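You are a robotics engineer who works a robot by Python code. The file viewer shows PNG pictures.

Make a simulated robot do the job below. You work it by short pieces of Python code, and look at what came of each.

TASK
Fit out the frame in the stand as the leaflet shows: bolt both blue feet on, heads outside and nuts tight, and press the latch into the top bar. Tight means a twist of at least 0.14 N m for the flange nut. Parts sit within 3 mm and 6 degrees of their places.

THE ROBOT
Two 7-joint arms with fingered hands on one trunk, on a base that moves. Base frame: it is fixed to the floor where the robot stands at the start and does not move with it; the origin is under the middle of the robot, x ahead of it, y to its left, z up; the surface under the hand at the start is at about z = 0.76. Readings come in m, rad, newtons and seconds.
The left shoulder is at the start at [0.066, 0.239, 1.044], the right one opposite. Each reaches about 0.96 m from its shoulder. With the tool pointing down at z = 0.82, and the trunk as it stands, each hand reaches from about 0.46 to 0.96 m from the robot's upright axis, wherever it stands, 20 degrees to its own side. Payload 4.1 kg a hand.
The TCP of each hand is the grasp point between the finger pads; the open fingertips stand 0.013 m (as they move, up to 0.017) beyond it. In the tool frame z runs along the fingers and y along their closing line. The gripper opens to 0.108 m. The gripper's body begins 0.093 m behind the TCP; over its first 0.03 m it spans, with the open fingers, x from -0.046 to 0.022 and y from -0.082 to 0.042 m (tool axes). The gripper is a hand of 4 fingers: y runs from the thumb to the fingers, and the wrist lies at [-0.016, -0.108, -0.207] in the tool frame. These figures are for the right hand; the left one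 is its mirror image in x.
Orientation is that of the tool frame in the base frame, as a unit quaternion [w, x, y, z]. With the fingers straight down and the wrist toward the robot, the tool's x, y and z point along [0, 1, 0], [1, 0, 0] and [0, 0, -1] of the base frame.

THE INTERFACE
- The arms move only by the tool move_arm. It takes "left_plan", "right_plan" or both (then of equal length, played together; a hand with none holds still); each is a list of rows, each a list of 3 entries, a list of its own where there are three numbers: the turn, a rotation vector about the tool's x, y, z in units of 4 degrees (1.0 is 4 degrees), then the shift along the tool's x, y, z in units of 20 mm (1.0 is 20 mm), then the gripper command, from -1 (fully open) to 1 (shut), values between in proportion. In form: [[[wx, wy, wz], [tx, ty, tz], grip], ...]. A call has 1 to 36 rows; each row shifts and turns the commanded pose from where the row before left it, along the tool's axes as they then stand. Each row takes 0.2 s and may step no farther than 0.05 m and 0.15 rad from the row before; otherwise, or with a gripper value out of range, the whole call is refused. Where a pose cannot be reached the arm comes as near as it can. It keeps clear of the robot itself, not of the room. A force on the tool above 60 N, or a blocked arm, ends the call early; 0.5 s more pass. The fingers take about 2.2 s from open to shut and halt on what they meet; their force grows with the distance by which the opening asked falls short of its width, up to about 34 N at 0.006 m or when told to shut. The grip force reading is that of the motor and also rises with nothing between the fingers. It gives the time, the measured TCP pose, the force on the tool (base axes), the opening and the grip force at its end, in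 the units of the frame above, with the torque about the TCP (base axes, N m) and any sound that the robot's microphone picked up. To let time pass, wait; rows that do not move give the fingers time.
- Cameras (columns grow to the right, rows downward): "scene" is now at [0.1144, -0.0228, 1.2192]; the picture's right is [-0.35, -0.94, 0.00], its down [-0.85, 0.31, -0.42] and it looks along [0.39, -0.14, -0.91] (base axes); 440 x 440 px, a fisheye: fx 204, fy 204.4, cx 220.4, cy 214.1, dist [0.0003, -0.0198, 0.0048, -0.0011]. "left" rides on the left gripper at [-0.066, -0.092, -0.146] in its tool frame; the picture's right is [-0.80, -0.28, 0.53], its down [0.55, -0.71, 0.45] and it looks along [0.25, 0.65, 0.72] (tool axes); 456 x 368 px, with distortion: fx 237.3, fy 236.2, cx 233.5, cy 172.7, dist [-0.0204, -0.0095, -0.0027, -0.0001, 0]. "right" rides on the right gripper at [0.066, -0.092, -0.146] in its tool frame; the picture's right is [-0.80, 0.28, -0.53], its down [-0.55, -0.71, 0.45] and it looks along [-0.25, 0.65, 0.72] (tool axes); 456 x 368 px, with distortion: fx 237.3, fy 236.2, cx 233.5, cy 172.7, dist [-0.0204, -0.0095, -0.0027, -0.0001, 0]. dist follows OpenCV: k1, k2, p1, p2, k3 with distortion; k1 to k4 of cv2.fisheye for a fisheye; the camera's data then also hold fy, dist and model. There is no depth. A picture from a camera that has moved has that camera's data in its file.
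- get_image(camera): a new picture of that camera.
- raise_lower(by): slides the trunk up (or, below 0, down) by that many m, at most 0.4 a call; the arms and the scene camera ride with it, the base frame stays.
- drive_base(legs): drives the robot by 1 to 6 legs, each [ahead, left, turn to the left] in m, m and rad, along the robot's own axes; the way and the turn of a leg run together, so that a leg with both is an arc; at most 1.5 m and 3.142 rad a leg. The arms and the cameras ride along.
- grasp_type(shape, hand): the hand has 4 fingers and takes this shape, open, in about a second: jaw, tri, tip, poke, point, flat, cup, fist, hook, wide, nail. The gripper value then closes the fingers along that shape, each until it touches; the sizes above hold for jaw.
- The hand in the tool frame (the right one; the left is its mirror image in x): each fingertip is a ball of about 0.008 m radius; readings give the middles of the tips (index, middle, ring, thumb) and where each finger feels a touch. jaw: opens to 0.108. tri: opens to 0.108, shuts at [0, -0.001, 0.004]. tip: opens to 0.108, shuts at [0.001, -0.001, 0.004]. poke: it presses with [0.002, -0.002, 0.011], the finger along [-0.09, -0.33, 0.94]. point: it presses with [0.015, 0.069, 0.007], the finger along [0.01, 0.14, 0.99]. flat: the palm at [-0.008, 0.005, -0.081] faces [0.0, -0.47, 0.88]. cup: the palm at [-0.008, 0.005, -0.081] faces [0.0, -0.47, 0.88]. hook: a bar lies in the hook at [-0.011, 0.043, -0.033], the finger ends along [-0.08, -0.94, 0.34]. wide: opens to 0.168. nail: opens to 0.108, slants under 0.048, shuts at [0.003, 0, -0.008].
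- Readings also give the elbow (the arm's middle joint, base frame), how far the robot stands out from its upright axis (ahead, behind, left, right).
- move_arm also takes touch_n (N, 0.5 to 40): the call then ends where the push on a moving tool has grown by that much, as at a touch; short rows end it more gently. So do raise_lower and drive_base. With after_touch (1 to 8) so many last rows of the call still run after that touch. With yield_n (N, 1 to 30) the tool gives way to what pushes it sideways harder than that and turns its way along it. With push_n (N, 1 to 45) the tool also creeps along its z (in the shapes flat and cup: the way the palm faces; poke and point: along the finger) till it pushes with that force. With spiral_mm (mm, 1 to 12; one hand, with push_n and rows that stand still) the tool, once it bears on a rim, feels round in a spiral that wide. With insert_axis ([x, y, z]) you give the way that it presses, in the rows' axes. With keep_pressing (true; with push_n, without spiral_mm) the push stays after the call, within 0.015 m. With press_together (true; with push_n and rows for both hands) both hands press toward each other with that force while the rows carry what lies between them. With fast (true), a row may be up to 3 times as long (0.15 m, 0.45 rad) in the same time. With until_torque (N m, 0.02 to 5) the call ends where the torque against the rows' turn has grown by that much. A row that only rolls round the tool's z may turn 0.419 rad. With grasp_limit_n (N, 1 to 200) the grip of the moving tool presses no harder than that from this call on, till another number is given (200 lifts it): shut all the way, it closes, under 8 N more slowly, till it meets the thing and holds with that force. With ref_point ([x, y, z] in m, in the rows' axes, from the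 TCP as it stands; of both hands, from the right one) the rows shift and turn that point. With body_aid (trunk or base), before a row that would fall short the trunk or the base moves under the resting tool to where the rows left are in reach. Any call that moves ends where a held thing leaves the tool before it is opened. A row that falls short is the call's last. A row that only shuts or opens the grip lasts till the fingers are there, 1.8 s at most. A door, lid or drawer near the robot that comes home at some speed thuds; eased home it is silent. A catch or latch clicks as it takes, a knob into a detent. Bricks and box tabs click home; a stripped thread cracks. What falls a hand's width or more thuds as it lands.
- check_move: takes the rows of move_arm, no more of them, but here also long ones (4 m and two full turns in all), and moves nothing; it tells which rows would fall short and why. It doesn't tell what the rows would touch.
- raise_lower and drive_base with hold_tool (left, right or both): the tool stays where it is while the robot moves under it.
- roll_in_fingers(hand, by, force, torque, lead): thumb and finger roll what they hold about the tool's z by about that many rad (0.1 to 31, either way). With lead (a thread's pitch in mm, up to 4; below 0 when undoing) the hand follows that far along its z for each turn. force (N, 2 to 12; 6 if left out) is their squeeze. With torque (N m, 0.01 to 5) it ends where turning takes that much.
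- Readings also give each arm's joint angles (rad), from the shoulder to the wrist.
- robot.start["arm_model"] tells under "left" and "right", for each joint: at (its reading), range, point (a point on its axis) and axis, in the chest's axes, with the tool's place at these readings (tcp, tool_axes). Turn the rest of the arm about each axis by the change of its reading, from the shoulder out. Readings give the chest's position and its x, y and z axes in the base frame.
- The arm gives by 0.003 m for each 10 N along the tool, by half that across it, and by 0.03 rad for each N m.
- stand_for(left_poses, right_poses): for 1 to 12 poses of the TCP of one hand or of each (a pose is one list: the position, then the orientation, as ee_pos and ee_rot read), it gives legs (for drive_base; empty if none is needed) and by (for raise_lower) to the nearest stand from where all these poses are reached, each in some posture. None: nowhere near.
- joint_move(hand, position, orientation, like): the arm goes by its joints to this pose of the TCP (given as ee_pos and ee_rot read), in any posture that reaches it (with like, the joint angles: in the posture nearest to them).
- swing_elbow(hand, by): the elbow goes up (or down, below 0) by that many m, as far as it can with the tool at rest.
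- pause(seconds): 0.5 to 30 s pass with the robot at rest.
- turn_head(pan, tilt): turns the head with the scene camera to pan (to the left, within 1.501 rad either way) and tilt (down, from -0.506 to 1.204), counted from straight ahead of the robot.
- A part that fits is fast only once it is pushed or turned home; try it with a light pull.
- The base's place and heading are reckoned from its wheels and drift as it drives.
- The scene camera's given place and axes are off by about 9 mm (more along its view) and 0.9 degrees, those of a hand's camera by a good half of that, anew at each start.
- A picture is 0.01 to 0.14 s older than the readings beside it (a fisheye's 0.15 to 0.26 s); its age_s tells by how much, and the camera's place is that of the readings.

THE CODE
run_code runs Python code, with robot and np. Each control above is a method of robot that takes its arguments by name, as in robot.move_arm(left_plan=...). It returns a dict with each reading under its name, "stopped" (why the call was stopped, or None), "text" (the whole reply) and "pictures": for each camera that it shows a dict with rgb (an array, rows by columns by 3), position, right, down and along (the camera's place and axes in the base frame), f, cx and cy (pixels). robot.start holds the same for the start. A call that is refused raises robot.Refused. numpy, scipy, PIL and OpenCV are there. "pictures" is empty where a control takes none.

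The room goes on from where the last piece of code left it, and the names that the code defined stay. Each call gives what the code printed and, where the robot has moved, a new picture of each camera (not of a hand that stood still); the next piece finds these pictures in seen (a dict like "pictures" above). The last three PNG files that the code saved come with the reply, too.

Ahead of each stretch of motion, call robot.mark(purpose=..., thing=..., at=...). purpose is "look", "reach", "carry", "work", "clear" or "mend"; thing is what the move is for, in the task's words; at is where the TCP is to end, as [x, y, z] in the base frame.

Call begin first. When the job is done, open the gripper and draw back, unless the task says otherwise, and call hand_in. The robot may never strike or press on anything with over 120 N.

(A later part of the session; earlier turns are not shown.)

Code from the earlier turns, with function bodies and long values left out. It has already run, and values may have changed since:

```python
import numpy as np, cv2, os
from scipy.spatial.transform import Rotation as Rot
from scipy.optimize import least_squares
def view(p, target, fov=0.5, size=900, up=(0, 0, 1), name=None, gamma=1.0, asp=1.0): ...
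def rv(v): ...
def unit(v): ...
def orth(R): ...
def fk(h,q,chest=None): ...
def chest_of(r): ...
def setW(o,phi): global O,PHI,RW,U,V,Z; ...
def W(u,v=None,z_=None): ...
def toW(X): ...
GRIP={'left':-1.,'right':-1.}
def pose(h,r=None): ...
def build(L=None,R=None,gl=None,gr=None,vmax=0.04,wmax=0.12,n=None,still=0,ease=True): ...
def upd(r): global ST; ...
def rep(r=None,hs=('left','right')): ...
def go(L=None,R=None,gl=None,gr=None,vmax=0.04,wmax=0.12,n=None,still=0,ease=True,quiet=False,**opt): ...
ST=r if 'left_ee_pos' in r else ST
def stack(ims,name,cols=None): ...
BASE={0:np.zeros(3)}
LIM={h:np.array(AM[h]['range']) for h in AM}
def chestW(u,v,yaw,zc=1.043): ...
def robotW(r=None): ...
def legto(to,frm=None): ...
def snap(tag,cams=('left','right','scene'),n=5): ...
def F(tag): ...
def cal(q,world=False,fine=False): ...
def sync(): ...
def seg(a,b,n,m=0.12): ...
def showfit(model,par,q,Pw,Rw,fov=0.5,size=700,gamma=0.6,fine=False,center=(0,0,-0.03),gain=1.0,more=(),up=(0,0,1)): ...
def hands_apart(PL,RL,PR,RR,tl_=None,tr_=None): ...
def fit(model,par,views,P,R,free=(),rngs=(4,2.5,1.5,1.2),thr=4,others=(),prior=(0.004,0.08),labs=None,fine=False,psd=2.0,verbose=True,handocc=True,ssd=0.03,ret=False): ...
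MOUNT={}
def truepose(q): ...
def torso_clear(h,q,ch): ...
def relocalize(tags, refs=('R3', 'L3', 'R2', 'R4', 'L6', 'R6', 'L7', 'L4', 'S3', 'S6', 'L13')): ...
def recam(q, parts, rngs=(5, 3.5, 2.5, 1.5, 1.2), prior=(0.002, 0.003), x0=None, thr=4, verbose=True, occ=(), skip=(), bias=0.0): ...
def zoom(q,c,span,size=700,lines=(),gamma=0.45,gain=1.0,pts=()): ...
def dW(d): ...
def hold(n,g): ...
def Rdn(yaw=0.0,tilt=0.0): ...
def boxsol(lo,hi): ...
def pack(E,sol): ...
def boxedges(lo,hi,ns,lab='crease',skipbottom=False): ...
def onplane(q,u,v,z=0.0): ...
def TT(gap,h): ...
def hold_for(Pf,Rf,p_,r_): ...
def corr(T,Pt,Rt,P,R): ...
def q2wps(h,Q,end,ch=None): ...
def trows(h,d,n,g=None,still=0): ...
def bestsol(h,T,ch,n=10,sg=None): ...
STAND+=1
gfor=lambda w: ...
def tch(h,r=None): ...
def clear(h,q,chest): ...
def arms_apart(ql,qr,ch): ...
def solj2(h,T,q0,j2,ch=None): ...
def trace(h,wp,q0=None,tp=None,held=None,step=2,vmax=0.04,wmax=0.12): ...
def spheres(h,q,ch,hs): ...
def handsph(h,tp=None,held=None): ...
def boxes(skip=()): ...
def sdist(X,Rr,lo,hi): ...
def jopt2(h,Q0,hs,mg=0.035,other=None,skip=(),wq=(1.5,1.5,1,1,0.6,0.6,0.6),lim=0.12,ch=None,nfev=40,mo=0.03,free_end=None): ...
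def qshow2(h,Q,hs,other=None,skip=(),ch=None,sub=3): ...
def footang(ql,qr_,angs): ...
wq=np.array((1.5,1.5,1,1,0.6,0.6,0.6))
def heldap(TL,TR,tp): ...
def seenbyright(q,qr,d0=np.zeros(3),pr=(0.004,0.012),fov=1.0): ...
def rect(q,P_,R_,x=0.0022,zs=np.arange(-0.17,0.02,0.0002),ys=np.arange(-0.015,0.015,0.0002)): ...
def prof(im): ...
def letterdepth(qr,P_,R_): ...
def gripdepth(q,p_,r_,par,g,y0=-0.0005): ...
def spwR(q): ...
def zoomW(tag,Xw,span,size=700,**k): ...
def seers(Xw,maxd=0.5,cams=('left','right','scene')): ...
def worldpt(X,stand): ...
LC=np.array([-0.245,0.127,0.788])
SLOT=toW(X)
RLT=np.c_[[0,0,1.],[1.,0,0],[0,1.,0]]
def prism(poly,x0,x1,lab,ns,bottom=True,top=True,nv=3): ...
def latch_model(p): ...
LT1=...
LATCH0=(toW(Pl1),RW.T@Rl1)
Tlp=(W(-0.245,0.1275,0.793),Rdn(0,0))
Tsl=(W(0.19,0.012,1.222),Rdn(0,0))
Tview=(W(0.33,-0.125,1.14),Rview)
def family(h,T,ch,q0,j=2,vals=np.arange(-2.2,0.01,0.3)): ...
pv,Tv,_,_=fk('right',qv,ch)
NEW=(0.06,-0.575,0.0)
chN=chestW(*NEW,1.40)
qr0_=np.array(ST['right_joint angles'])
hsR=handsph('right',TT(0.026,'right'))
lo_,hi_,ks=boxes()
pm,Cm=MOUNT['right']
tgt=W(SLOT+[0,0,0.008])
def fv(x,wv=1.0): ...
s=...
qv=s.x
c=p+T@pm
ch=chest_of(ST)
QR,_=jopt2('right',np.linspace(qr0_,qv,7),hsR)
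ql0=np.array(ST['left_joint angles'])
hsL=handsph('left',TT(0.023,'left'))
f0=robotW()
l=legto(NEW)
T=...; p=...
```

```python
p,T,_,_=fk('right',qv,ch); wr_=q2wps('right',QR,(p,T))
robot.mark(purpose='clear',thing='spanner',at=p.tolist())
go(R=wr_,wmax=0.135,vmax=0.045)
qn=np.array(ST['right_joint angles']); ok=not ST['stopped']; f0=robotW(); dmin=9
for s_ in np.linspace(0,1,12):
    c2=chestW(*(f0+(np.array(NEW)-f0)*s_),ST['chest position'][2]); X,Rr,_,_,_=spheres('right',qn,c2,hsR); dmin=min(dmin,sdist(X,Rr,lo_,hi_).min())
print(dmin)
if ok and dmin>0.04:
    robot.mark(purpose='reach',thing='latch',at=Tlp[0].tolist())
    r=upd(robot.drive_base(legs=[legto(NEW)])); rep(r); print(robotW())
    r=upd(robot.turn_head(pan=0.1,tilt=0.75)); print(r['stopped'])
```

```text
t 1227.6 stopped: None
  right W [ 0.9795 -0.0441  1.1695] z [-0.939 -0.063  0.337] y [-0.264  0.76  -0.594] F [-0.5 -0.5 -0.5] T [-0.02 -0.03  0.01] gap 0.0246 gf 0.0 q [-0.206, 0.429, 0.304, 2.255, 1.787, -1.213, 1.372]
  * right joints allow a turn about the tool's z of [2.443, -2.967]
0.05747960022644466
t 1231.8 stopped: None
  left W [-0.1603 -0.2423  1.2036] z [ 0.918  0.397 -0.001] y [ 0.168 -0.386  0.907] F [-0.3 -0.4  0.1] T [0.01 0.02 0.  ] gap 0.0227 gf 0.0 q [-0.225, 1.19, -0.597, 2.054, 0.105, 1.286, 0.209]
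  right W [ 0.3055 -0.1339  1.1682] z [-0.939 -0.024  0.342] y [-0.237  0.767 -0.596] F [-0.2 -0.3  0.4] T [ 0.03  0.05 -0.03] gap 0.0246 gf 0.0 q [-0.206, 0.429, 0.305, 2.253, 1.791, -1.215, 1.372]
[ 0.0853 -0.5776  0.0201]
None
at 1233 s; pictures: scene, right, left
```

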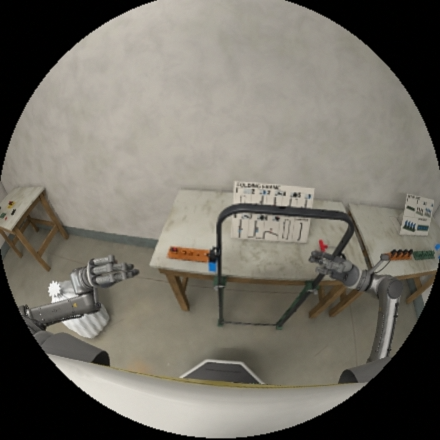

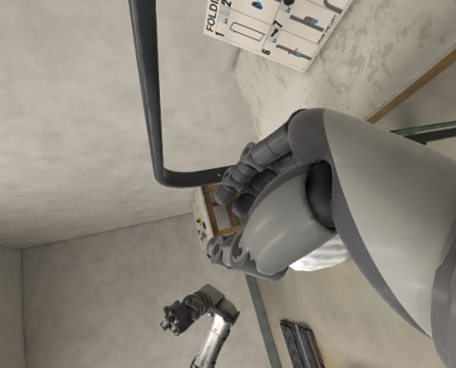

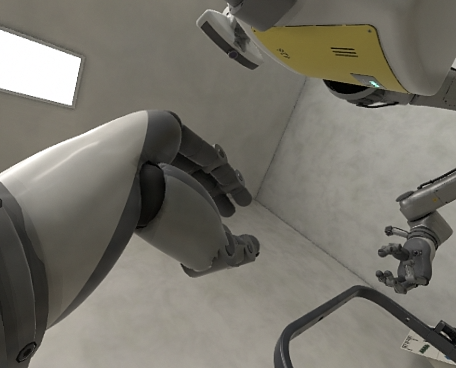

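```python
STAND+=1; BASE[STAND]=BASE[STAND-1].copy(); sync()
snap('258',n=6)
relocalize(['S258','R258'])
ch=chest_of(ST); ql0=np.array(ST['left_joint angles'])
Gl=np.array([-0.2455,0.1274,0.7888+0.0038])
Tlp=(W(Gl),Rdn(-0.4,0)); Tla=(W(Gl+[0,0,0.035]),Rdn(-0.4,0))
qa_,_=solj2('left',Tla,[0.49,0.54,-0.77,1.09,0.35,-0.65,0.72],0.55)
hsL=handsph('left',TT(0.036,'left'))
QL,_=jopt2('left',np.linspace(ql0,qa_,9),hsL,mg=0.05); qshow2('left',QL,hsL)
stack([zoomW('S258',LC,0.25,size=700,gamma=0.7),zoomW('S258',SLOT,0.2,size=700,gamma=0.6,pts=[(W(SLOT),0)])],'a.png')
```

```text
robot in W [ 0.0854 -0.5776  0.0201]
{'R258': 140, 'S258': 116} [ 0.0231  0.002  -0.0336]
{'R258': 162, 'S258': 181} [ 0.0232  0.0023 -0.0339]
robot in W [ 0.0666 -0.5778  0.013 ]
[-0.22  1.19 -0.6   2.05  0.1   1.29  0.21] [-0.176 -0.243  1.203] z [0.92 0.39 0.  ] wrist [-0.39 -0.27  1.11] (0.231, '47-footL') 
[-0.17  1.13 -0.62  1.97  0.14  1.07  0.28] [-0.176 -0.182  1.151] z [ 0.85  0.49 -0.18] wrist [-0.39 -0.25  1.09] (0.178, '47-footL') 
[-0.1   1.07 -0.64  1.89  0.17  0.85  0.35] [-0.181 -0.124  1.098] z [ 0.76  0.56 -0.35] wrist [-0.39 -0.23  1.07] (0.139, '25-footL') 
[-0.03  1.01 -0.67  1.82  0.2   0.61  0.42] [-0.188 -0.069  1.045] z [ 0.64  0.58 -0.5 ] wrist [-0.38 -0.2   1.06] (0.122, '25-footL') 
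[ 0.05  0.93 -0.69  1.73  0.23  0.37  0.49] [-0.197 -0.016  0.993] z [ 0.52  0.56 -0.65] wrist [-0.37 -0.17  1.05] (0.123, '25-footL') 
[ 0.15  0.85 -0.71  1.64  0.26  0.11  0.55] [-0.208  0.033  0.943] z [ 0.39  0.49 -0.78] wrist [-0.35 -0.13  1.04] (0.098, '47-parts') 
[ 0.25  0.76 -0.73  1.52  0.29 -0.17  0.61] [-0.22   0.077  0.896] z [ 0.26  0.38 -0.89] wrist [-0.32 -0.09  1.03] (0.048, '47-parts') 
[ 0.37  0.66 -0.74  1.37  0.32 -0.46  0.66] [-0.233  0.11   0.856] z [ 0.12  0.21 -0.97] wrist [-0.29 -0.03  1.03] (0.014, '25-parts') 
[ 0.5   0.55 -0.75  1.19  0.36 -0.75  0.72] [-0.246  0.127  0.828] z [-0.  0. -1.] wrist [-0.26  0.02  1.03] (0.008, '25-parts')
at 1233 s; pictures: a.png
```

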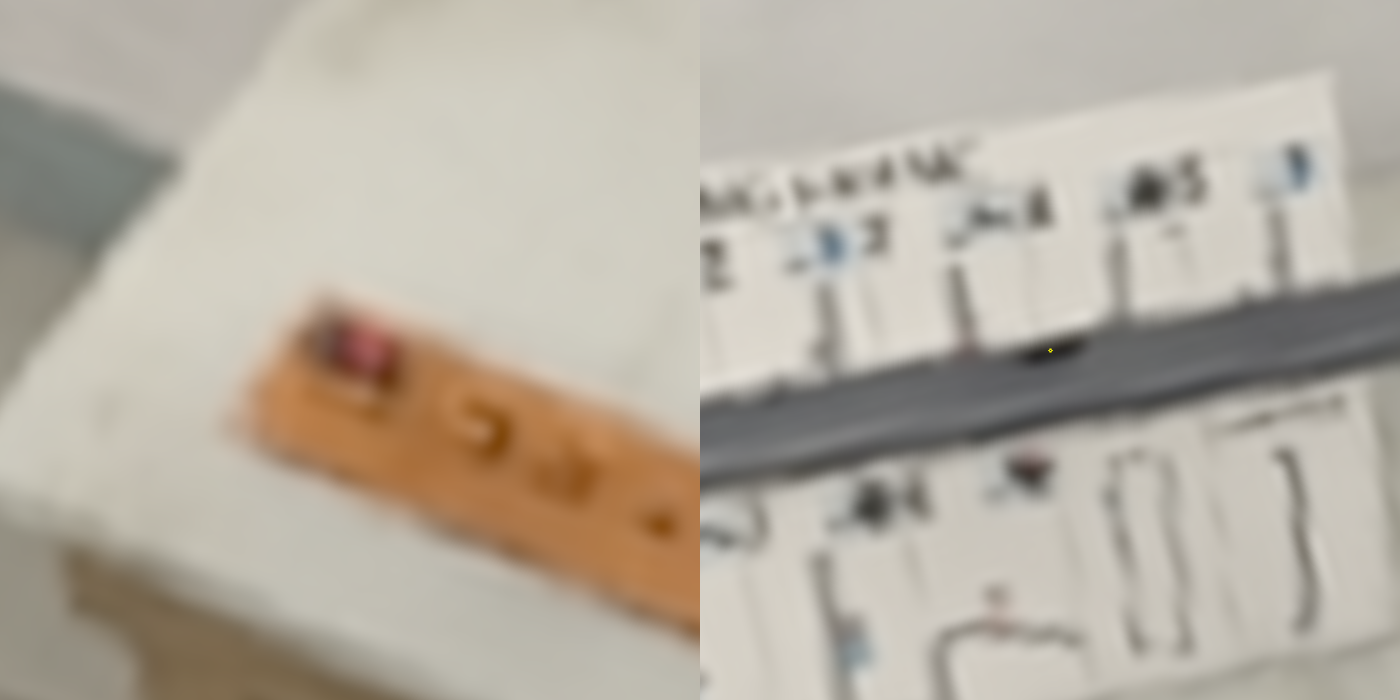

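```python
Gl=np.array([-0.2465,0.1274,0.7946]); Tlp=(W(Gl),Rdn(-0.4,0)); Tla=(W(Gl+[0,0,0.033]),Rdn(-0.4,0))
wl=q2wps('left',QL,Tla)
robot.mark(purpose='reach',thing='latch',at=Tlp[0].tolist())
go(L=wl,gl=gfor(0.036),wmax=0.13,vmax=0.042,still=1)
snap('259',cams=('left',),n=6); q=F('L259')
latchpart=[(latch_model,LT1,W(LATCH0[0]),RW@LATCH0[1])]
recam(q,latchpart,rngs=(8,5,3.5,2.5,1.5,1.2),prior=(0.003,0.003))
Pt,Rt=truepose(q); print(toW(Pt),ST['left_fingertips'])
stack([showfit(latch_model,LT1,q,*latchpart[0][2:],0.5,900,center=(0.004,0,0),fine=True,gamma=0.55)],'a.png')
```

```text
t 1237.7 stopped: None
  left W [-0.2468  0.1277  0.8289] z [-0.002  0.    -1.   ] y [0.008 1.    0.   ] F [0.  0.7 0.2] T [-0.02 -0.05  0.  ] gap 0.0327 gf 0.1 q [0.483, 0.534, -0.7, 1.208, 0.342, -0.771, 0.674]
  * left joints allow a turn about the tool's z of [1.047, -1.571]
n 56 rms 0.25 TCP err W mm [-2.   2.7 -1.4] rot mrad [2.8 0.4 0.4]
[-0.2488  0.1304  0.8275] [[-0.0089, 0.0259, 0.0052], [0.0092, 0.0252, 0.004], [0.027, -0.0086, -0.0594], [0.0025, -0.0261, 0.0036]]
at 1238 s; pictures: scene, left, a.png
```

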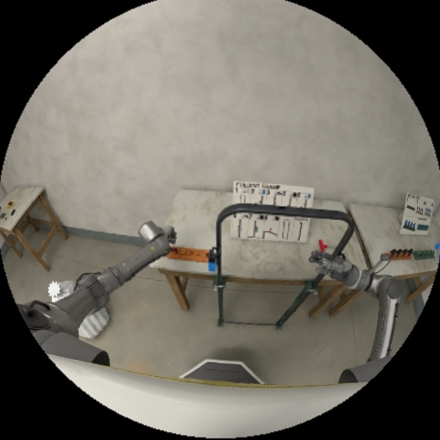

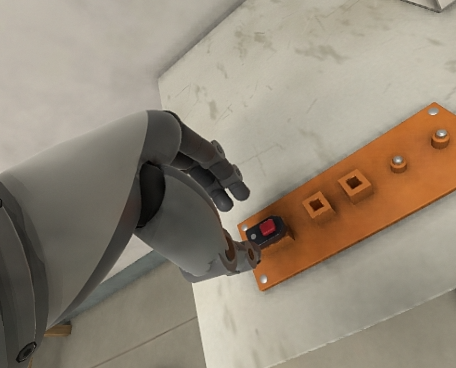

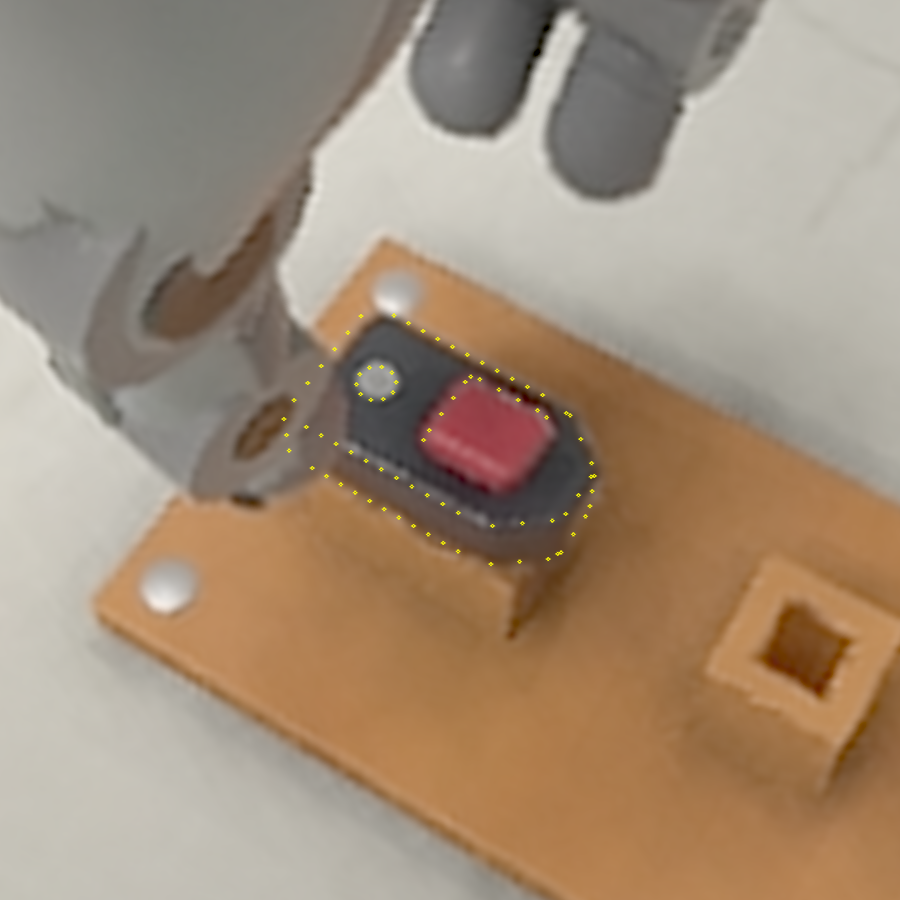

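```python
def tray_model(p):
    B=[((-p['a'],-p['b'],-p['h']),(p['a'],p['b'],0))]+[((x-p['k'],p['y']-p['k'],0),(x+p['k'],p['y']+p['k'],p['H'])) for x in(p['x1'],p['x2'])]
    E=boxedges(*B[0],(40,16,2))+boxedges(*B[1],(5,5,4),skipbottom=True)+boxedges(*B[2],(5,5,4),skipbottom=True)
    return pack(E,[boxsol(*b) for b in B]+[boxsol((-94,-11,0),(-56,11,29))])
TP=dict(a=110.,b=36.,h=7.,k=8.,y=0.,H=18.,x1=-27.,x2=8.)
vs2=[(F(t),None) for t in('R131','R130','L6','L129','L130','R132','R28','L17')]
Ptr,Rtr,TP1,_=fit(tray_model,TP,vs2,W(-0.168,0.127,0.766),RW,free=('a','b','h','k','y','H','x1','x2'),fine=True,rngs=(8,5,3,2,1.5,1.2),prior=(0.003,0.01),ssd=0.002,psd=3,handocc=False)
TRAY=(toW(Ptr),RW.T@Rtr); print(TRAY[0])
traypart=[(tray_model,TP1,Ptr,Rtr)]
recam(q,latchpart+traypart,rngs=(5,3.5,2.5,1.5,1.2),prior=(0.003,0.004))
Pt,Rt=truepose(q); print(toW(Pt))
stack([showfit(latch_model,LT1,q_,*latchpart[0][2:],f_,750,center=(0.004,0.05,0),fine=True,gamma=0.55,more=traypart) for q_,f_ in((q,0.95),(F('L6'),0.7))],'a.png')
```

```text
n [139, 168, 268, 121, 275, 210, 145, 175] rms px 0.25 moved mm [ 1.6  1.1 -6.6] deg [ 0.   0.1 -0.2] sd [0.05 0.02 0.04] [0.05 0.03 0.02] scale [ 0.002  0.003 -0.002 -0.001  0.     0.006 -0.01   0.001] {'a': (111.48, 0.09), 'b': (36.7, 0.03), 'h': (0.0, 0.05), 'k': (9.33, 0.03), 'y': (-0.93, 0.05), 'H': (27.42, 0.1), 'x1': (-27.46, 0.09), 'x2': (7.86, 0.09)}
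[-0.1664  0.1281  0.7594]
n 281 rms 0.3 TCP err W mm [-2.   2.7  0.9] rot mrad [-37.1   7.7   0.1]
[-0.2488  0.1304  0.8298]
at 1238 s; pictures: a.png
```

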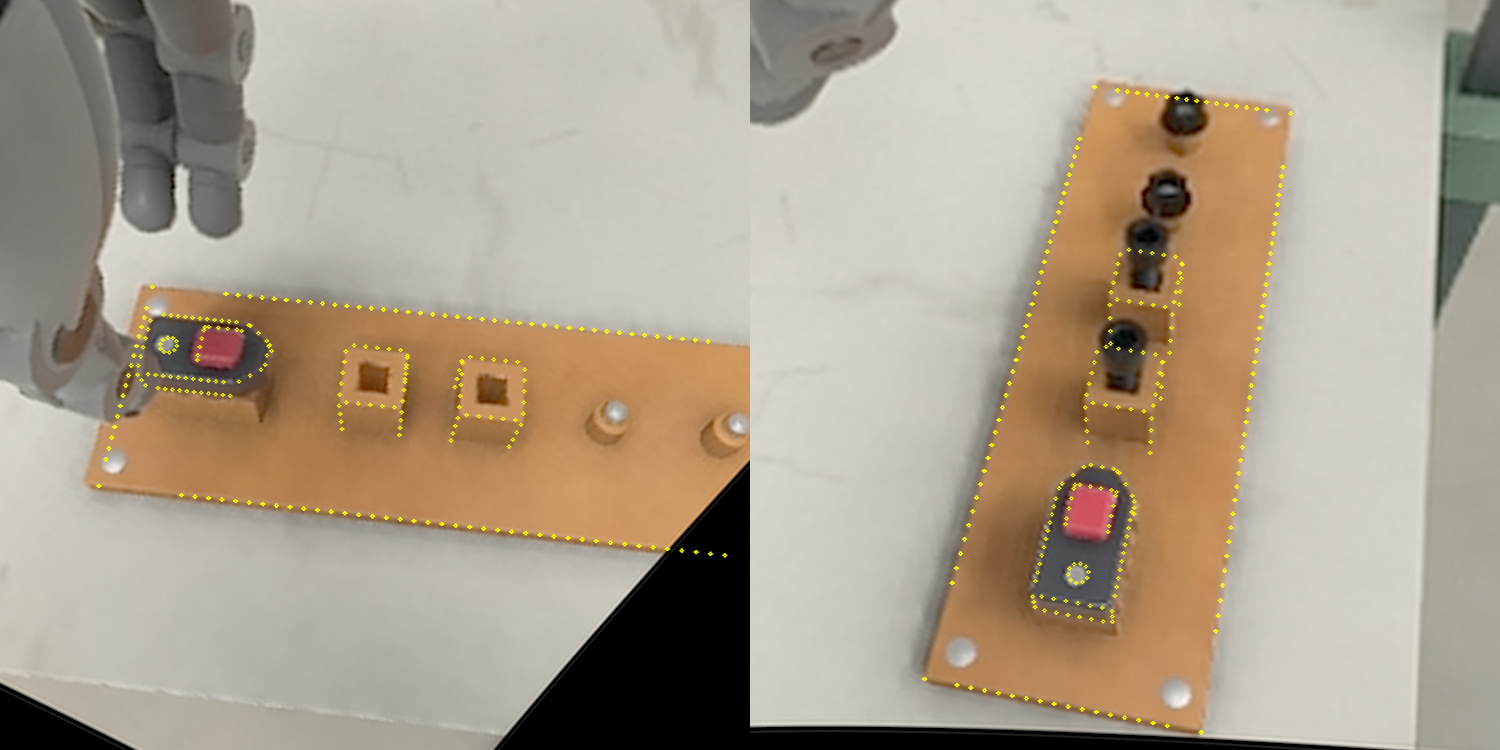

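```python
TP=dict(a=110.5,b=36.,h=6.5,k=9.2,y=0.,H=19.,x1=-27.,x2=8.)
Ptr,Rtr,TP1,_=fit(tray_model,TP,vs2,W(-0.1675,0.127,0.766),RW,free=('a','b','k','y','H','x1','x2'),fine=True,rngs=(3,2,1.5,1.2),prior=(0.0005,0.005),ssd=0.001,psd=1.5,handocc=False)
TRAY=(toW(Ptr),RW.T@Rtr); print(TRAY[0])
traypart=[(tray_model,TP1,Ptr,Rtr)]
recam(q,latchpart+traypart,rngs=(5,3.5,2.5,1.5,1.2),prior=(0.003,0.003))
Pt,Rt=truepose(q); print(toW(Pt))
stack([showfit(latch_model,LT1,q_,*latchpart[0][2:],f_,750,center=(0.004,0.05,0),fine=True,gamma=0.55,more=traypart) for q_,f_ in((q,0.95),(F('L6'),0.7))],'a.png')
```

```text
n [137, 152, 216, 132, 224, 185, 115, 171] rms px 0.24 moved mm [-0.5  0.3  0.1] deg [-0.   0.1 -0.2] sd [0.05 0.02 0.04] [0.06 0.03 0.02] scale [ 0.     0.001 -0.003 -0.001  0.     0.004 -0.    -0.   ] {'a': (110.11, 0.06), 'b': (36.0, 0.02), 'k': (9.24, 0.03), 'y': (-0.09, 0.05), 'H': (20.6, 0.09), 'x1': (-25.52, 0.09), 'x2': (9.62, 0.08)}
[-0.168   0.1273  0.7661]
n 192 rms 0.16 TCP err W mm [-2.   2.3 -0.8] rot mrad [ 0.6  0.8 -0.6]
[-0.2487  0.13    0.8281]
at 1238 s; pictures: a.png
```

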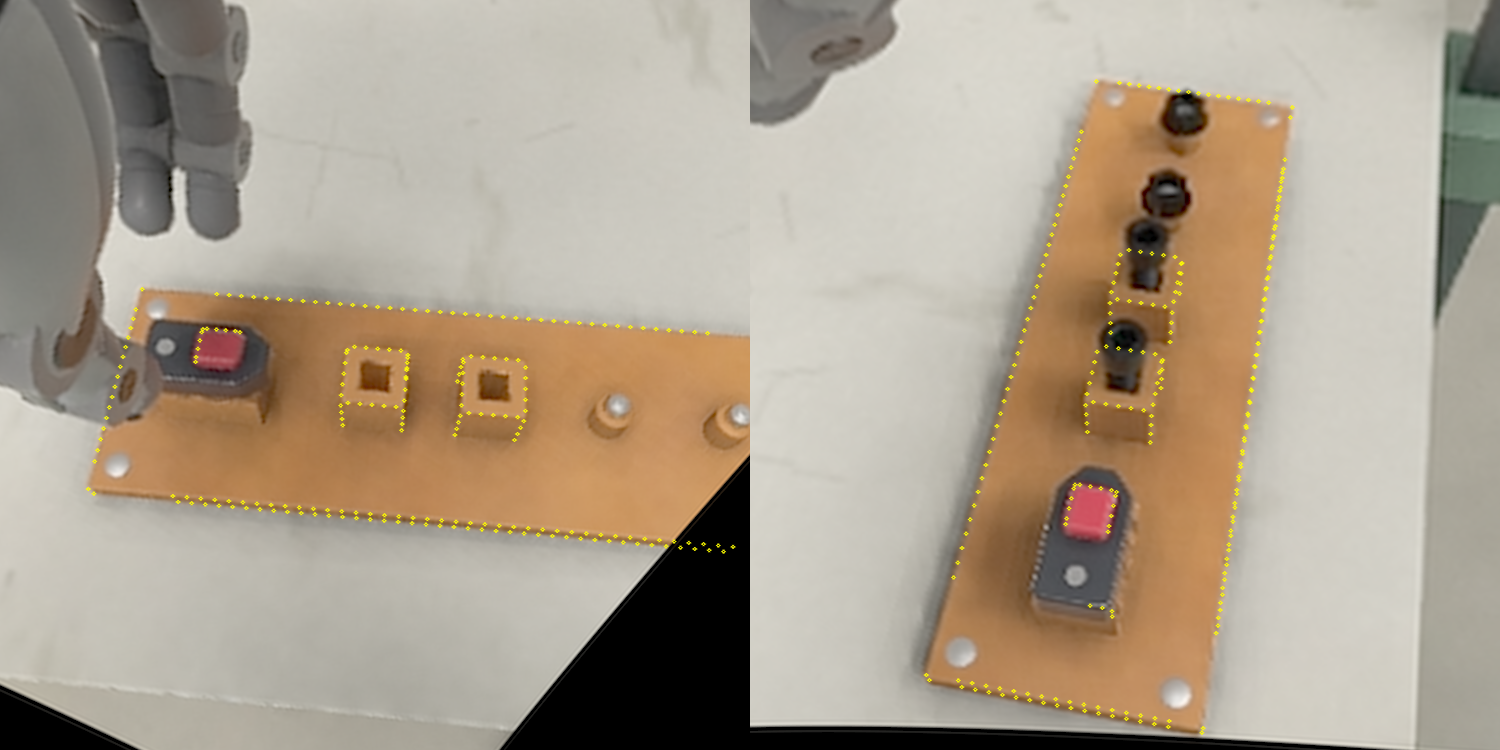

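```python
P,R=pose('left'); T=corr((W(-0.2465,0.1277,0.7942),Rdn(-0.4,0)),Pt,Rt,P,R)
go(L=[(T[0]+[0,0,0.018],T[1]),T],n=5,still=1,touch_n=4)
snap('260',cams=('left',),n=6); q=F('L260')
recam(q,latchpart+traypart,rngs=(4,2.5,1.5,1.2),prior=(0.003,0.003),x0=F('L259')['e'])
Pt,Rt=truepose(q); print(toW(Pt),'latch in hand',(Rt.T@(latchpart[0][2]-Pt)*1000).round(1))
stack([showfit(latch_model,LT1,q,*latchpart[0][2:],0.5,800,center=(0.004,0,0),fine=True,gamma=0.55)],'a.png')
```

```text
t 1239.6 stopped: None
  left W [-0.2457  0.1267  0.7958] z [-0.002  0.    -1.   ] y [0.008 1.    0.   ] F [-0.2 -0.6 -0.6] T [-0.01  0.02 -0.02] gap 0.0327 gf 0.0 q [0.487, 0.483, -0.71, 1.084, 0.319, -0.681, 0.663]
  * left joints allow a turn about the tool's z of [0.524, -1.396]
n 182 rms 0.16 TCP err W mm [-1.8  1.7 -1.1] rot mrad [-1.4  1.2 -1.1]
[-0.2475  0.1284  0.7947] latch in hand [-4.3 -0.9 11.1]
at 1240 s; pictures: scene, left, a.png
```

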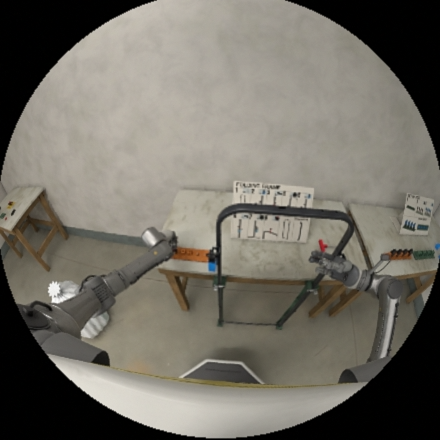

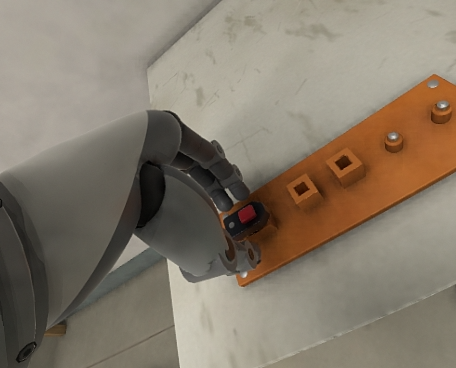

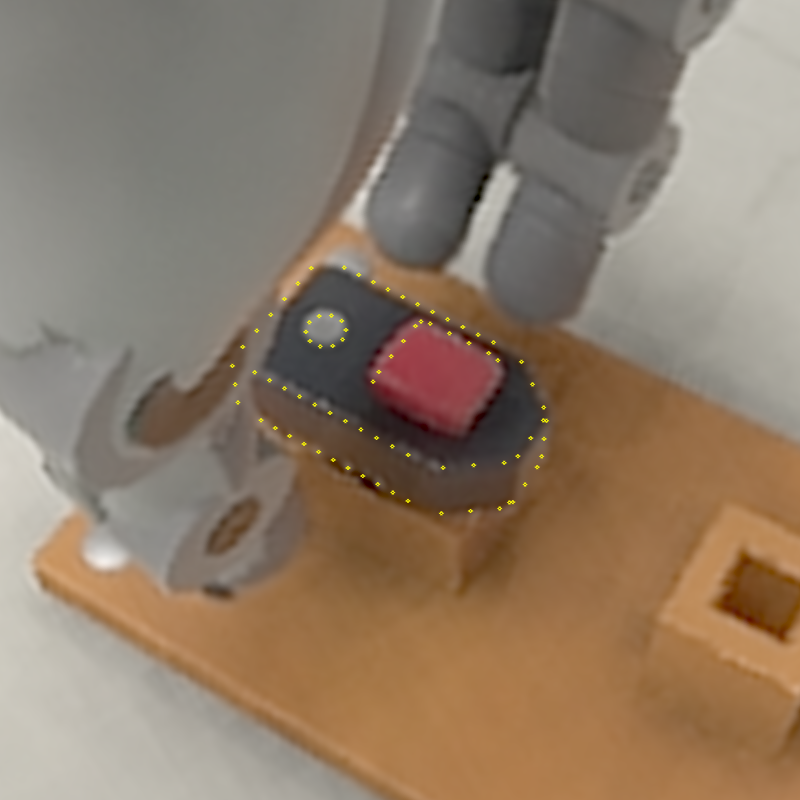

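```python
rows=[[[0,0,0],[0,0,0.0008/0.02],gfor(0.026)]]+hold(4,1.0)
r=upd(robot.move_arm(left_plan=rows,grasp_limit_n=9)); GRIP['left']=1.0; rep(r,['left']); tch('left')
snap('261',cams=('left',),n=6); q=F('L261')
recam(q,traypart,rngs=(3,2,1.5,1.2),prior=(0.003,0.003),x0=F('L260')['e'],occ=[(latch_model(LT1)[3],*latchpart[0][2:])])
Pt,Rt=truepose(q); Pq,Rq,_,_=fit(latch_model,LT1,[(q,None)],*latchpart[0][2:],fine=True,prior=(0.0004,0.02),ssd=0.004,rngs=(2.5,1.5,1.2),handocc=False)
pK,rK=Rt.T@(Pq-Pt),Rt.T@Rq; print(toW(Pt),'latch in hand',(pK*1000).round(1),rK.round(3))
stack([showfit(latch_model,LT1,q,Pq,Rq,0.45,800,center=(0.004,0,0),fine=True,gamma=0.55)],'a.png')
```

```text
t 1242.1 stopped: None
  left W [-0.2452  0.1265  0.7954] z [-0.002  0.    -1.   ] y [0.008 1.    0.   ] F [-0.4  1.1 -0.2] T [ 0.01 -0.02 -0.03] gap 0.0162 gf 8.6 q [0.487, 0.482, -0.709, 1.084, 0.316, -0.679, 0.665]
  * left_mean force [-0.36, 0.56, -0.15]
  * left_touch [[-0.0091, 0.0102, 0.004], [0.0099, 0.0097, 0.0047], None, [-0.0002, -0.01, 0.0029]]
  * right_mean force [0.06, 0.12, 0.04]
  * left joints allow a turn about the tool's z of [0.524, -1.396]
left gap 0.0162 gf 8.6 touch-tip mm [[0.3, -6.1, 0.6], [0.4, -6.4, 1.3], None, [-0.1, 5.1, -0.6]] tips z [0.0034, 0.0034, -0.0702, 0.0035]
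n 174 rms 0.15 TCP err W mm [-1.3  1.8 -1.5] rot mrad [-0.3  1.1 -1.4]
n [68] rms px 0.27 moved mm [ 0.3 -0.2 -0.3] deg [-0.9 -1.6 -0.4] sd [0.19 0.19 0.31] [0.51 0.65 0.64] scale [-0.001] {}
[-0.2464  0.1283  0.7939] latch in hand [-3.5 -1.  10.6] [[ 0.012 -1.    -0.013]
 [ 0.028 -0.013  1.   ]
 [-1.    -0.012  0.028]]
at 1242 s; pictures: scene, left, a.png
```

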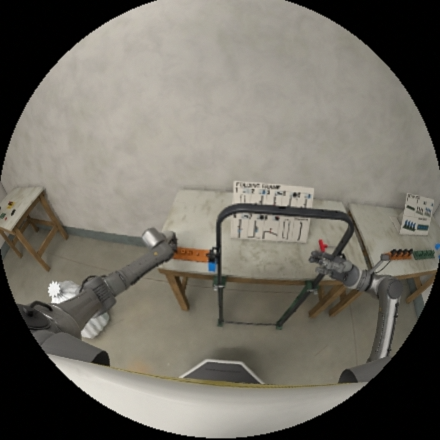

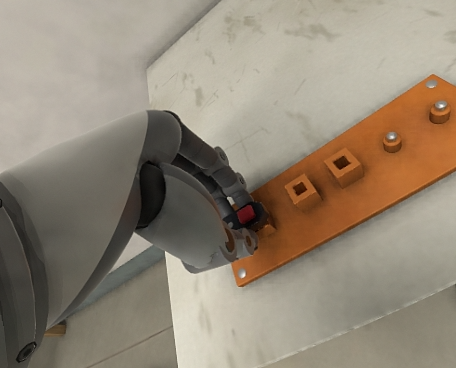

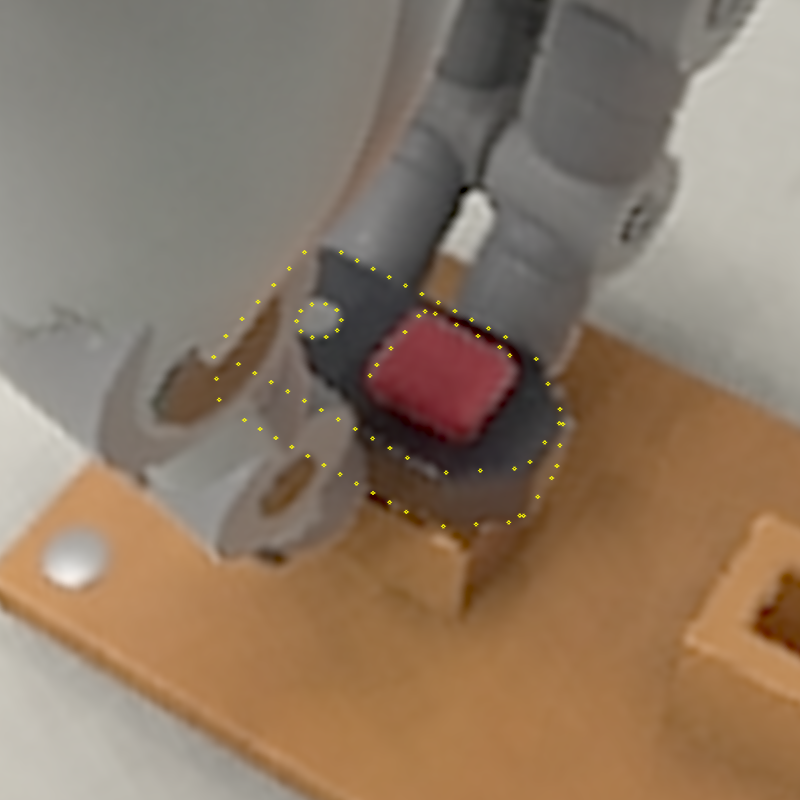

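```python
robot.mark(purpose='carry',thing='latch',at=W(SLOT+[-0.003,0,0.011]).tolist())
r=upd(robot.move_arm(left_plan=hold(1,1.0)+trows('left',[0,0,-0.008],2)+trows('left',[0,0,-0.016],2)+trows('left',[0.012,0.004,-0.026],2),grasp_limit_n=16,touch_n=8)); rep(r,['left']); tch('left')
snap('262',cams=('left','right','scene'),n=8); q=F('L262')
recam(q,traypart,rngs=(4,2.5,1.5,1.2),prior=(0.003,0.003),x0=F('L261')['e'])
Pt,Rt=truepose(q); Pq,Rq,_,_=fit(latch_model,LT1,[(q,None)],Pt+Rt@pK,Rt@rK,fine=True,prior=(0.0004,0.02),ssd=0.004,rngs=(2.5,1.5,1.2),handocc=False)
print(toW(Pt),'latch in hand',(Rt.T@(Pq-Pt)*1000).round(1),(Rt.T@Rq).round(3))
stack([showfit(latch_model,LT1,q,Pq,Rq,0.45,750,center=(-0.01,0,0),fine=True,gamma=0.45),zoom(q,Pq+Rq@[-0.01,0,0],0.085,size=750,gamma=0.45)],'a.png')
```

```text
t 1245.0 stopped: None
  left W [-0.257   0.1315  0.8424] z [-0.002  0.    -1.   ] y [0.008 1.    0.   ] F [-1.3 -0.2  0.3] T [ 0.04 -0.04 -0.02] gap 0.0162 gf 16.1 q [0.485, 0.559, -0.682, 1.243, 0.37, -0.798, 0.651]
  * left_touch [[-0.0094, 0.0098, 0.0055], [0.0088, 0.0098, 0.0052], None, [0.0001, -0.0104, 0.0031]]
  * left joints allow a turn about the tool's z of [1.222, -1.745]
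left gap 0.0162 gf 16.1 touch-tip mm [[-0.6, -5.1, 1.8], [0.4, -4.8, 0.8], None, [0.2, 4.7, -0.4]] tips z [0.0037, 0.0044, -0.0711, 0.0035]
n 181 rms 0.15 TCP err W mm [-1.7  1.  -0.7] rot mrad [ 0.  -1.  -0.9]
n [70] rms px 0.28 moved mm [ 0.3 -0.  -0. ] deg [ 0.4 -0.8  0. ] sd [0.17 0.19 0.31] [0.52 0.61 0.59] scale [0.001] {}
[-0.2587  0.1325  0.8417] latch in hand [-3.9 -1.  10.7] [[ 0.011 -1.    -0.006]
 [ 0.042 -0.006  0.999]
 [-0.999 -0.011  0.042]]
at 1245 s; pictures: scene, left, a.png
```

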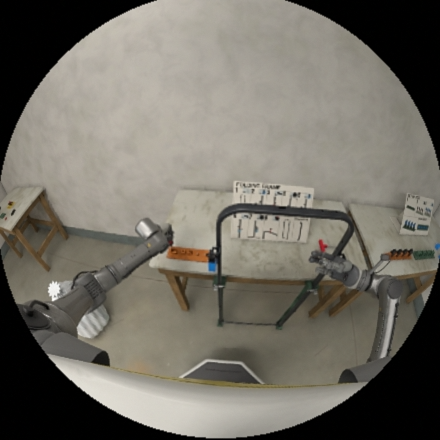

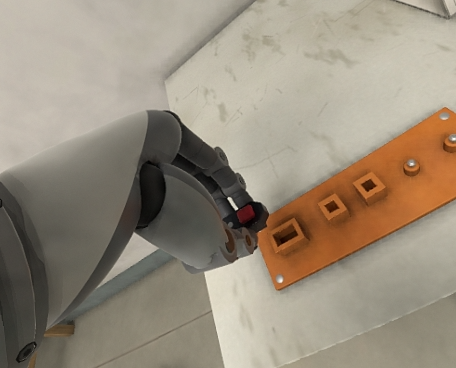

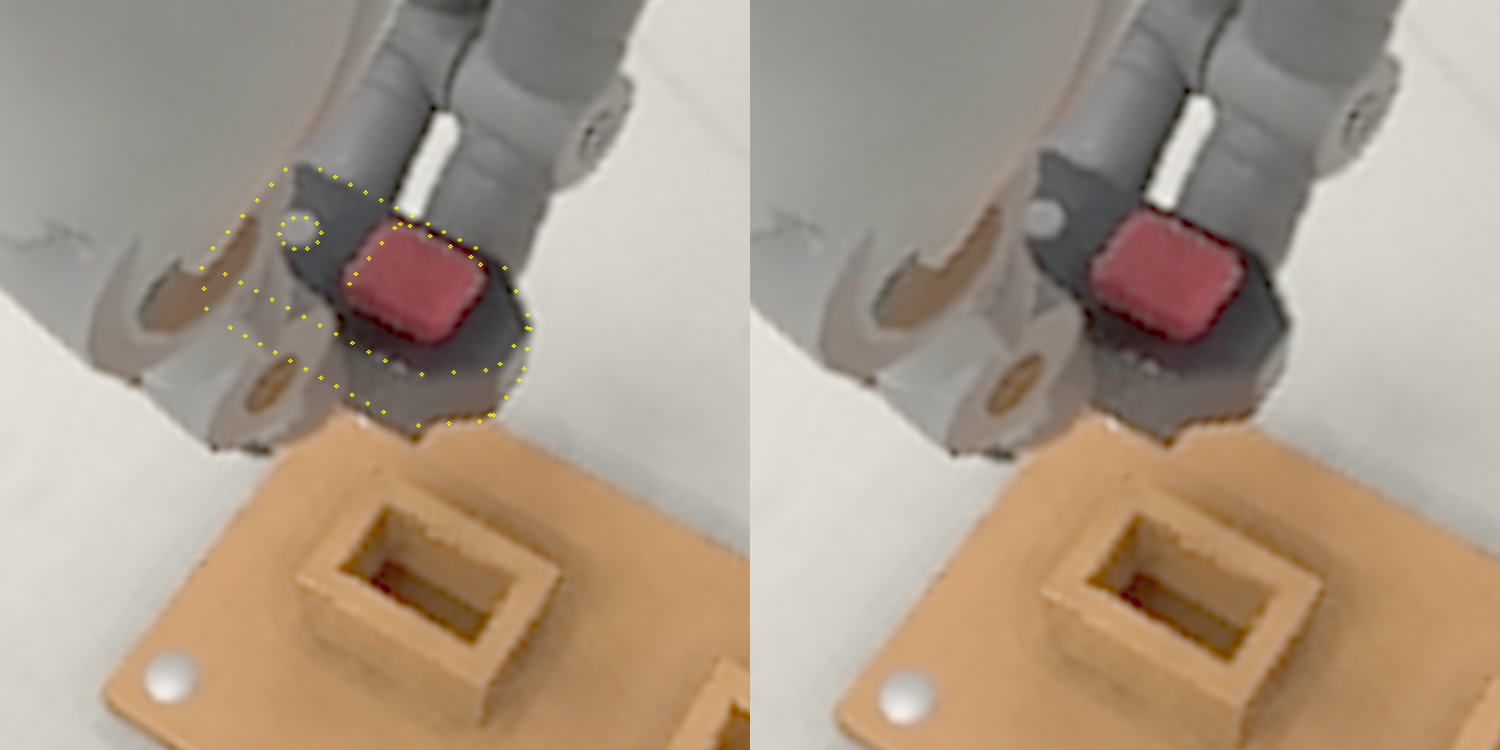

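```python
def block_model(p):
    E=boxedges((-p['a'],-p['b'],-p['H']),(p['a'],p['b'],0),(12,8,5))
    c=[(p['x']-p['i'],-p['j']),(p['x']+p['i'],-p['j']),(p['x']+p['i'],p['j']),(p['x']-p['i'],p['j'])]
    for k in range(4): E.append((*seg([*c[k],0.05],[*c[(k+1)%4],0.05],9 if k%2==0 else 6),'crease'))
    return pack(E,[boxsol((-p['a'],-p['b'],-p['H']),(p['a'],p['b'],0))])
vw=view(cal(q,fine=True),Pq+Rq@[-0.01,0,0],0.45,750)
for px in((390,503),(522,575),(478,648),(338,570),(297,578),(485,683),(562,573)): print(((onplane(vw,*px,0.7833)-LATCH0[0])*1000).round(1))
BK=dict(a=16.,b=10.5,H=17.2,x=0.,i=11.,j=6.)
Pb,Rb,BK1,_=fit(block_model,BK,[(q,None)]+[(F(t),None) for t in('L130','L129')],W(LATCH0[0]+[0,0,-0.0003]),RW@rv([0,0,-0.005]),free=('a','b','H','x','i','j'),fine=True,rngs=(3,2,1.5,1.2),prior=(0.001,0.005),ssd=0.002,psd=1.5,handocc=False,thr=3)
print(((toW(Pb)-LATCH0[0])*1000).round(1))
stack([showfit(block_model,BK1,q,Pb,Rb,0.3,750,center=(0,0,-0.005),fine=True,gamma=0.55),zoom(F('S262'),Pq,0.12,size=750,gamma=0.5)],'a.png')
```

```text
[-10.7   6.5  -0.3]
[11.3  6.7 -0.3]
[11.7 -6.2 -0.3]
[-11.2  -6.6  -0.3]
[-15.5 -10.8  -0.3]
[ 15.1 -10.2  -0.3]
[16.  10.  -0.3]
n [103, 87, 76] rms px 0.22 moved mm [ 0.1 -0.2  0.4] deg [ 0.3 -0.1 -0.2] sd [0.06 0.06 0.08] [0.23 0.19 0.2 ] scale [ 0.     0.    -0.001] {'a': (15.57, 0.06), 'b': (10.54, 0.07), 'H': (16.95, 0.11), 'x': (-0.09, 0.11), 'i': (11.21, 0.09), 'j': (6.41, 0.09)}
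[ 0.1 -0.2  0.1]
at 1245 s; pictures: a.png
```

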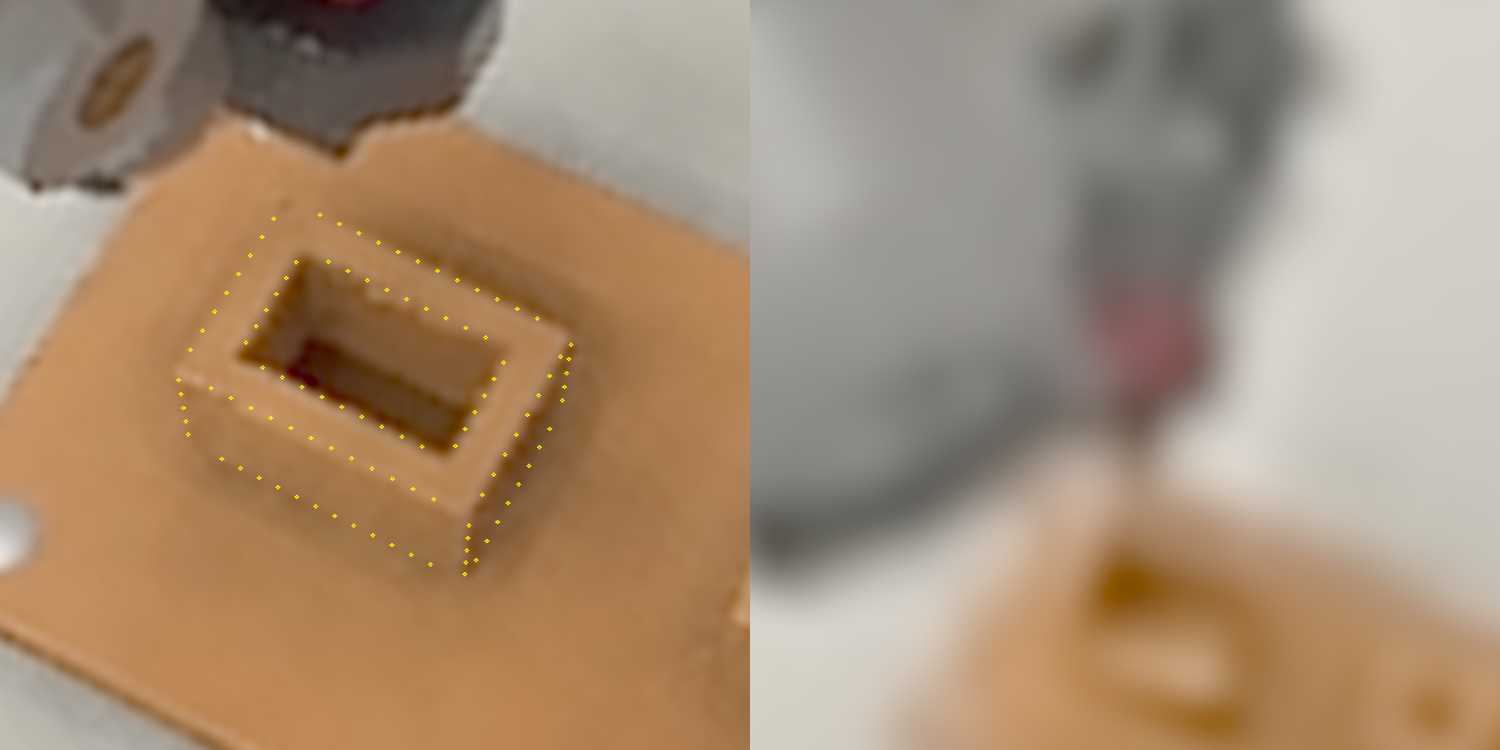

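```python
LT2=dict(LT1,s0=-10.,s1=10.,sw=5.2,sh=14.)
pK=np.array([-0.0037,-0.001,0.0107]); rK=np.c_[unit(np.array([0.01,0.03,-1.])),[-1.,-0.006,-0.01],[0,1.,0.03]]; rK=orth(rK)
def latchH(X,yaw=0.0):
    return hold_for(W(X),RW@rv([0,0,yaw])@RLT,pK,rK)
ch=chest_of(ST); ql0=np.array(ST['left_joint angles']); Tup=latchH(SLOT+[-0.008,0,0.042])
def solj(h,T,q0,j,val):
    def f(x):
        p,Tm,pts,_=fk(h,x,ch); return np.r_[(p-T[0])*1000,Rot.from_matrix(T[1]@Tm.T).as_rotvec()*300,(x[j]-val)*20]
    s=least_squares(f,np.clip(np.array(q0,float),LIM[h][:,0]+0.06,LIM[h][:,1]-0.06),bounds=(LIM[h][:,0]+0.05,LIM[h][:,1]-0.05),max_nfev=60); return s.x,s.cost
qe,c_=solj('left',Tup,[1.77,0.47,-1.6,1.96,1.05,-1.41,1.97],2,-1.5); print(qe.round(2),c_)
tpK=np.array(ST['left_fingertips']); hsK=handsph('left',tpK,np.array([pK+rK@np.array(x)/1000 for x in((-12,7,0),(-12,-7,0),(3,15,0),(3,-15,0))]))
oth=spheres('right',np.array(ST['right_joint angles']),ch,hsR)[:2]
Rk=Tup[1]; wl=[(W(-0.24,0.11,0.95),Rk),(W(-0.17,0.06,1.15),Rk),(W(-0.07,0.02,1.275),Rk),(W(0.06,0.012,1.295),Rk),(Tup[0]+dW([-0.03,0,0.015]),Rk),Tup]
Qs=trace('left',wl,tp=tpK,held=hsK[0][-4:],step=2)
print(robot.check_move(**build(L=wl))['text'][:400])
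```

```text
[ 1.79  0.46 -1.5   1.93  1.09 -1.5   1.9 ] 1.3182815043769225e-24
0 [-0.254  0.128  0.859] [ 0.48  0.57 -0.67  1.3   0.36 -0.85  0.67] 0.0 (0.145, 'j6-lugL') (0.0273, 'held-parts') 0.28
2 [-0.244  0.114  0.928] [ 0.46  0.64 -0.64  1.55  0.35 -1.03  0.72] 0.0 (0.151, 'j6-lugL') (0.0959, 'held-parts') 0.29
4 [-0.223  0.098  0.999] [ 0.47  0.69 -0.6   1.77  0.38 -1.23  0.77] 0.0 (0.143, 'j6-postL') (0.1208, 'cam-postL') 0.31
6 [-0.198  0.08   1.069] [ 0.53  0.71 -0.58  1.95  0.42 -1.43  0.82] 0.0 (0.138, 'wr-postL') (0.1038, 'cam-top') 0.32
8 [-0.174  0.063  1.14 ] [ 0.62  0.72 -0.55  2.09  0.49 -1.63  0.88] 0.0 (0.132, 'wr-postL') (0.0977, 'cam-top') 0.32
10 [-0.131  0.044  1.199] [ 0.74  0.66 -0.55  2.18  0.54 -1.83  0.96] 0.0 (0.122, 'wr-top') (0.1093, 'held-postL') 0.31
12 [-0.084  0.026  1.257] [ 0.95  0.71 -0.66  2.25  0.71 -1.93  1.18] 0.0 (0.129, 'wr-top') (0.069, 'held-top') 0.28
14 [-0.018  0.017  1.283] [ 1.11  0.62 -0.77  2.22  0.76 -2.    1.33] 0.0 (0.125, 'wr-top') (0.033, 'held-top') 0.26
16 [0.058 0.012 1.295] [ 1.27  0.52 -0.9   2.13  0.81 -1.99  1.48] 0.0 (0.131, 'wr-top') (0.0439, 'held-top') 0.24
18 [0.133 0.013 1.283] [ 1.34  0.35 -0.99  1.98  0.76 -1.97  1.54] 0.0 (0.12, 'wr-top') (0.0326, 'held-top') 0.25
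20 [0.179 0.013 1.266] [ 1.36  0.26 -1.04  1.87  0.72 -1.94  1.57] 0.0 (0.103, 'wr-top') (0.015, 'held-top') 0.25
every row is in reach
left fingertips at the last pose, as now bent (base frame): [[0.556, 0.877, 1.266], [0.538, 0.874, 1.266], [0.524, 0.849, 1.34], [0.552, 0.845, 1.266]]
at 1245 s; pictures: scene
```

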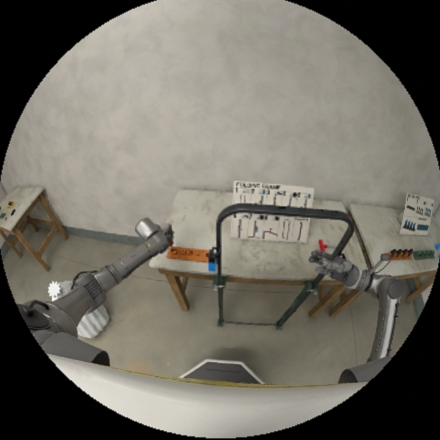

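```python
go(L=wl,vmax=0.04,still=1); tch('left')
ch=chest_of(ST); print(clear('left',np.array(ST['left_joint angles']),ch),arms_apart(np.array(ST['left_joint angles']),np.array(ST['right_joint angles']),ch),hands_apart(*pose('left'),*pose('right')))
snap('263',n=8); q=F('L263'); qr=F('R263')
Pt,Rt=truepose(q); Pq,Rq=Pt+Rt@pK,Rt@rK
stack([zoom(q,W(SLOT+[0,0,0.01]),0.12,size=750,gamma=0.45,pts=[(W(SLOT),0)]),zoom(qr,W(SLOT+[0,0,0.02]),0.12,size=750,gamma=0.45,pts=[(W(SLOT),0),(Pq,0)])],'a.png')
```

```text
t 1250.6 stopped: None
  left W [0.1773 0.0134 1.2708] z [-0.007  0.031 -1.   ] y [-0.004  1.     0.031] F [ 0.3 -0.4 -0.3] T [ 0.01 -0.02  0.03] gap 0.0158 gf 15.8 q [1.585, 0.408, -1.26, 1.93, 0.955, -1.73, 1.768]
  * left_touch [[-0.009, 0.0105, 0.0039], [0.0086, 0.0093, 0.0045], None, [-0.0001, -0.0103, 0.003]]
  * left joints allow a turn about the tool's z of [3.84, -1.745]
left gap 0.0158 gf 15.8 touch-tip mm [[-0.1, -2.6, 0.0], [0.2, -5.3, 0.1], None, [0.0, 4.8, -0.5]] tips z [0.0039, 0.0044, -0.0711, 0.0035]
(0.109, 'wr-top', array([-0.18, -0.1 ,  1.44]), array([ 0.16, -0.1 ,  1.48])) (0.248, 'wr-wr') (0.1615, 'th1-f1')
at 1251 s; pictures: scene, left, a.png
```

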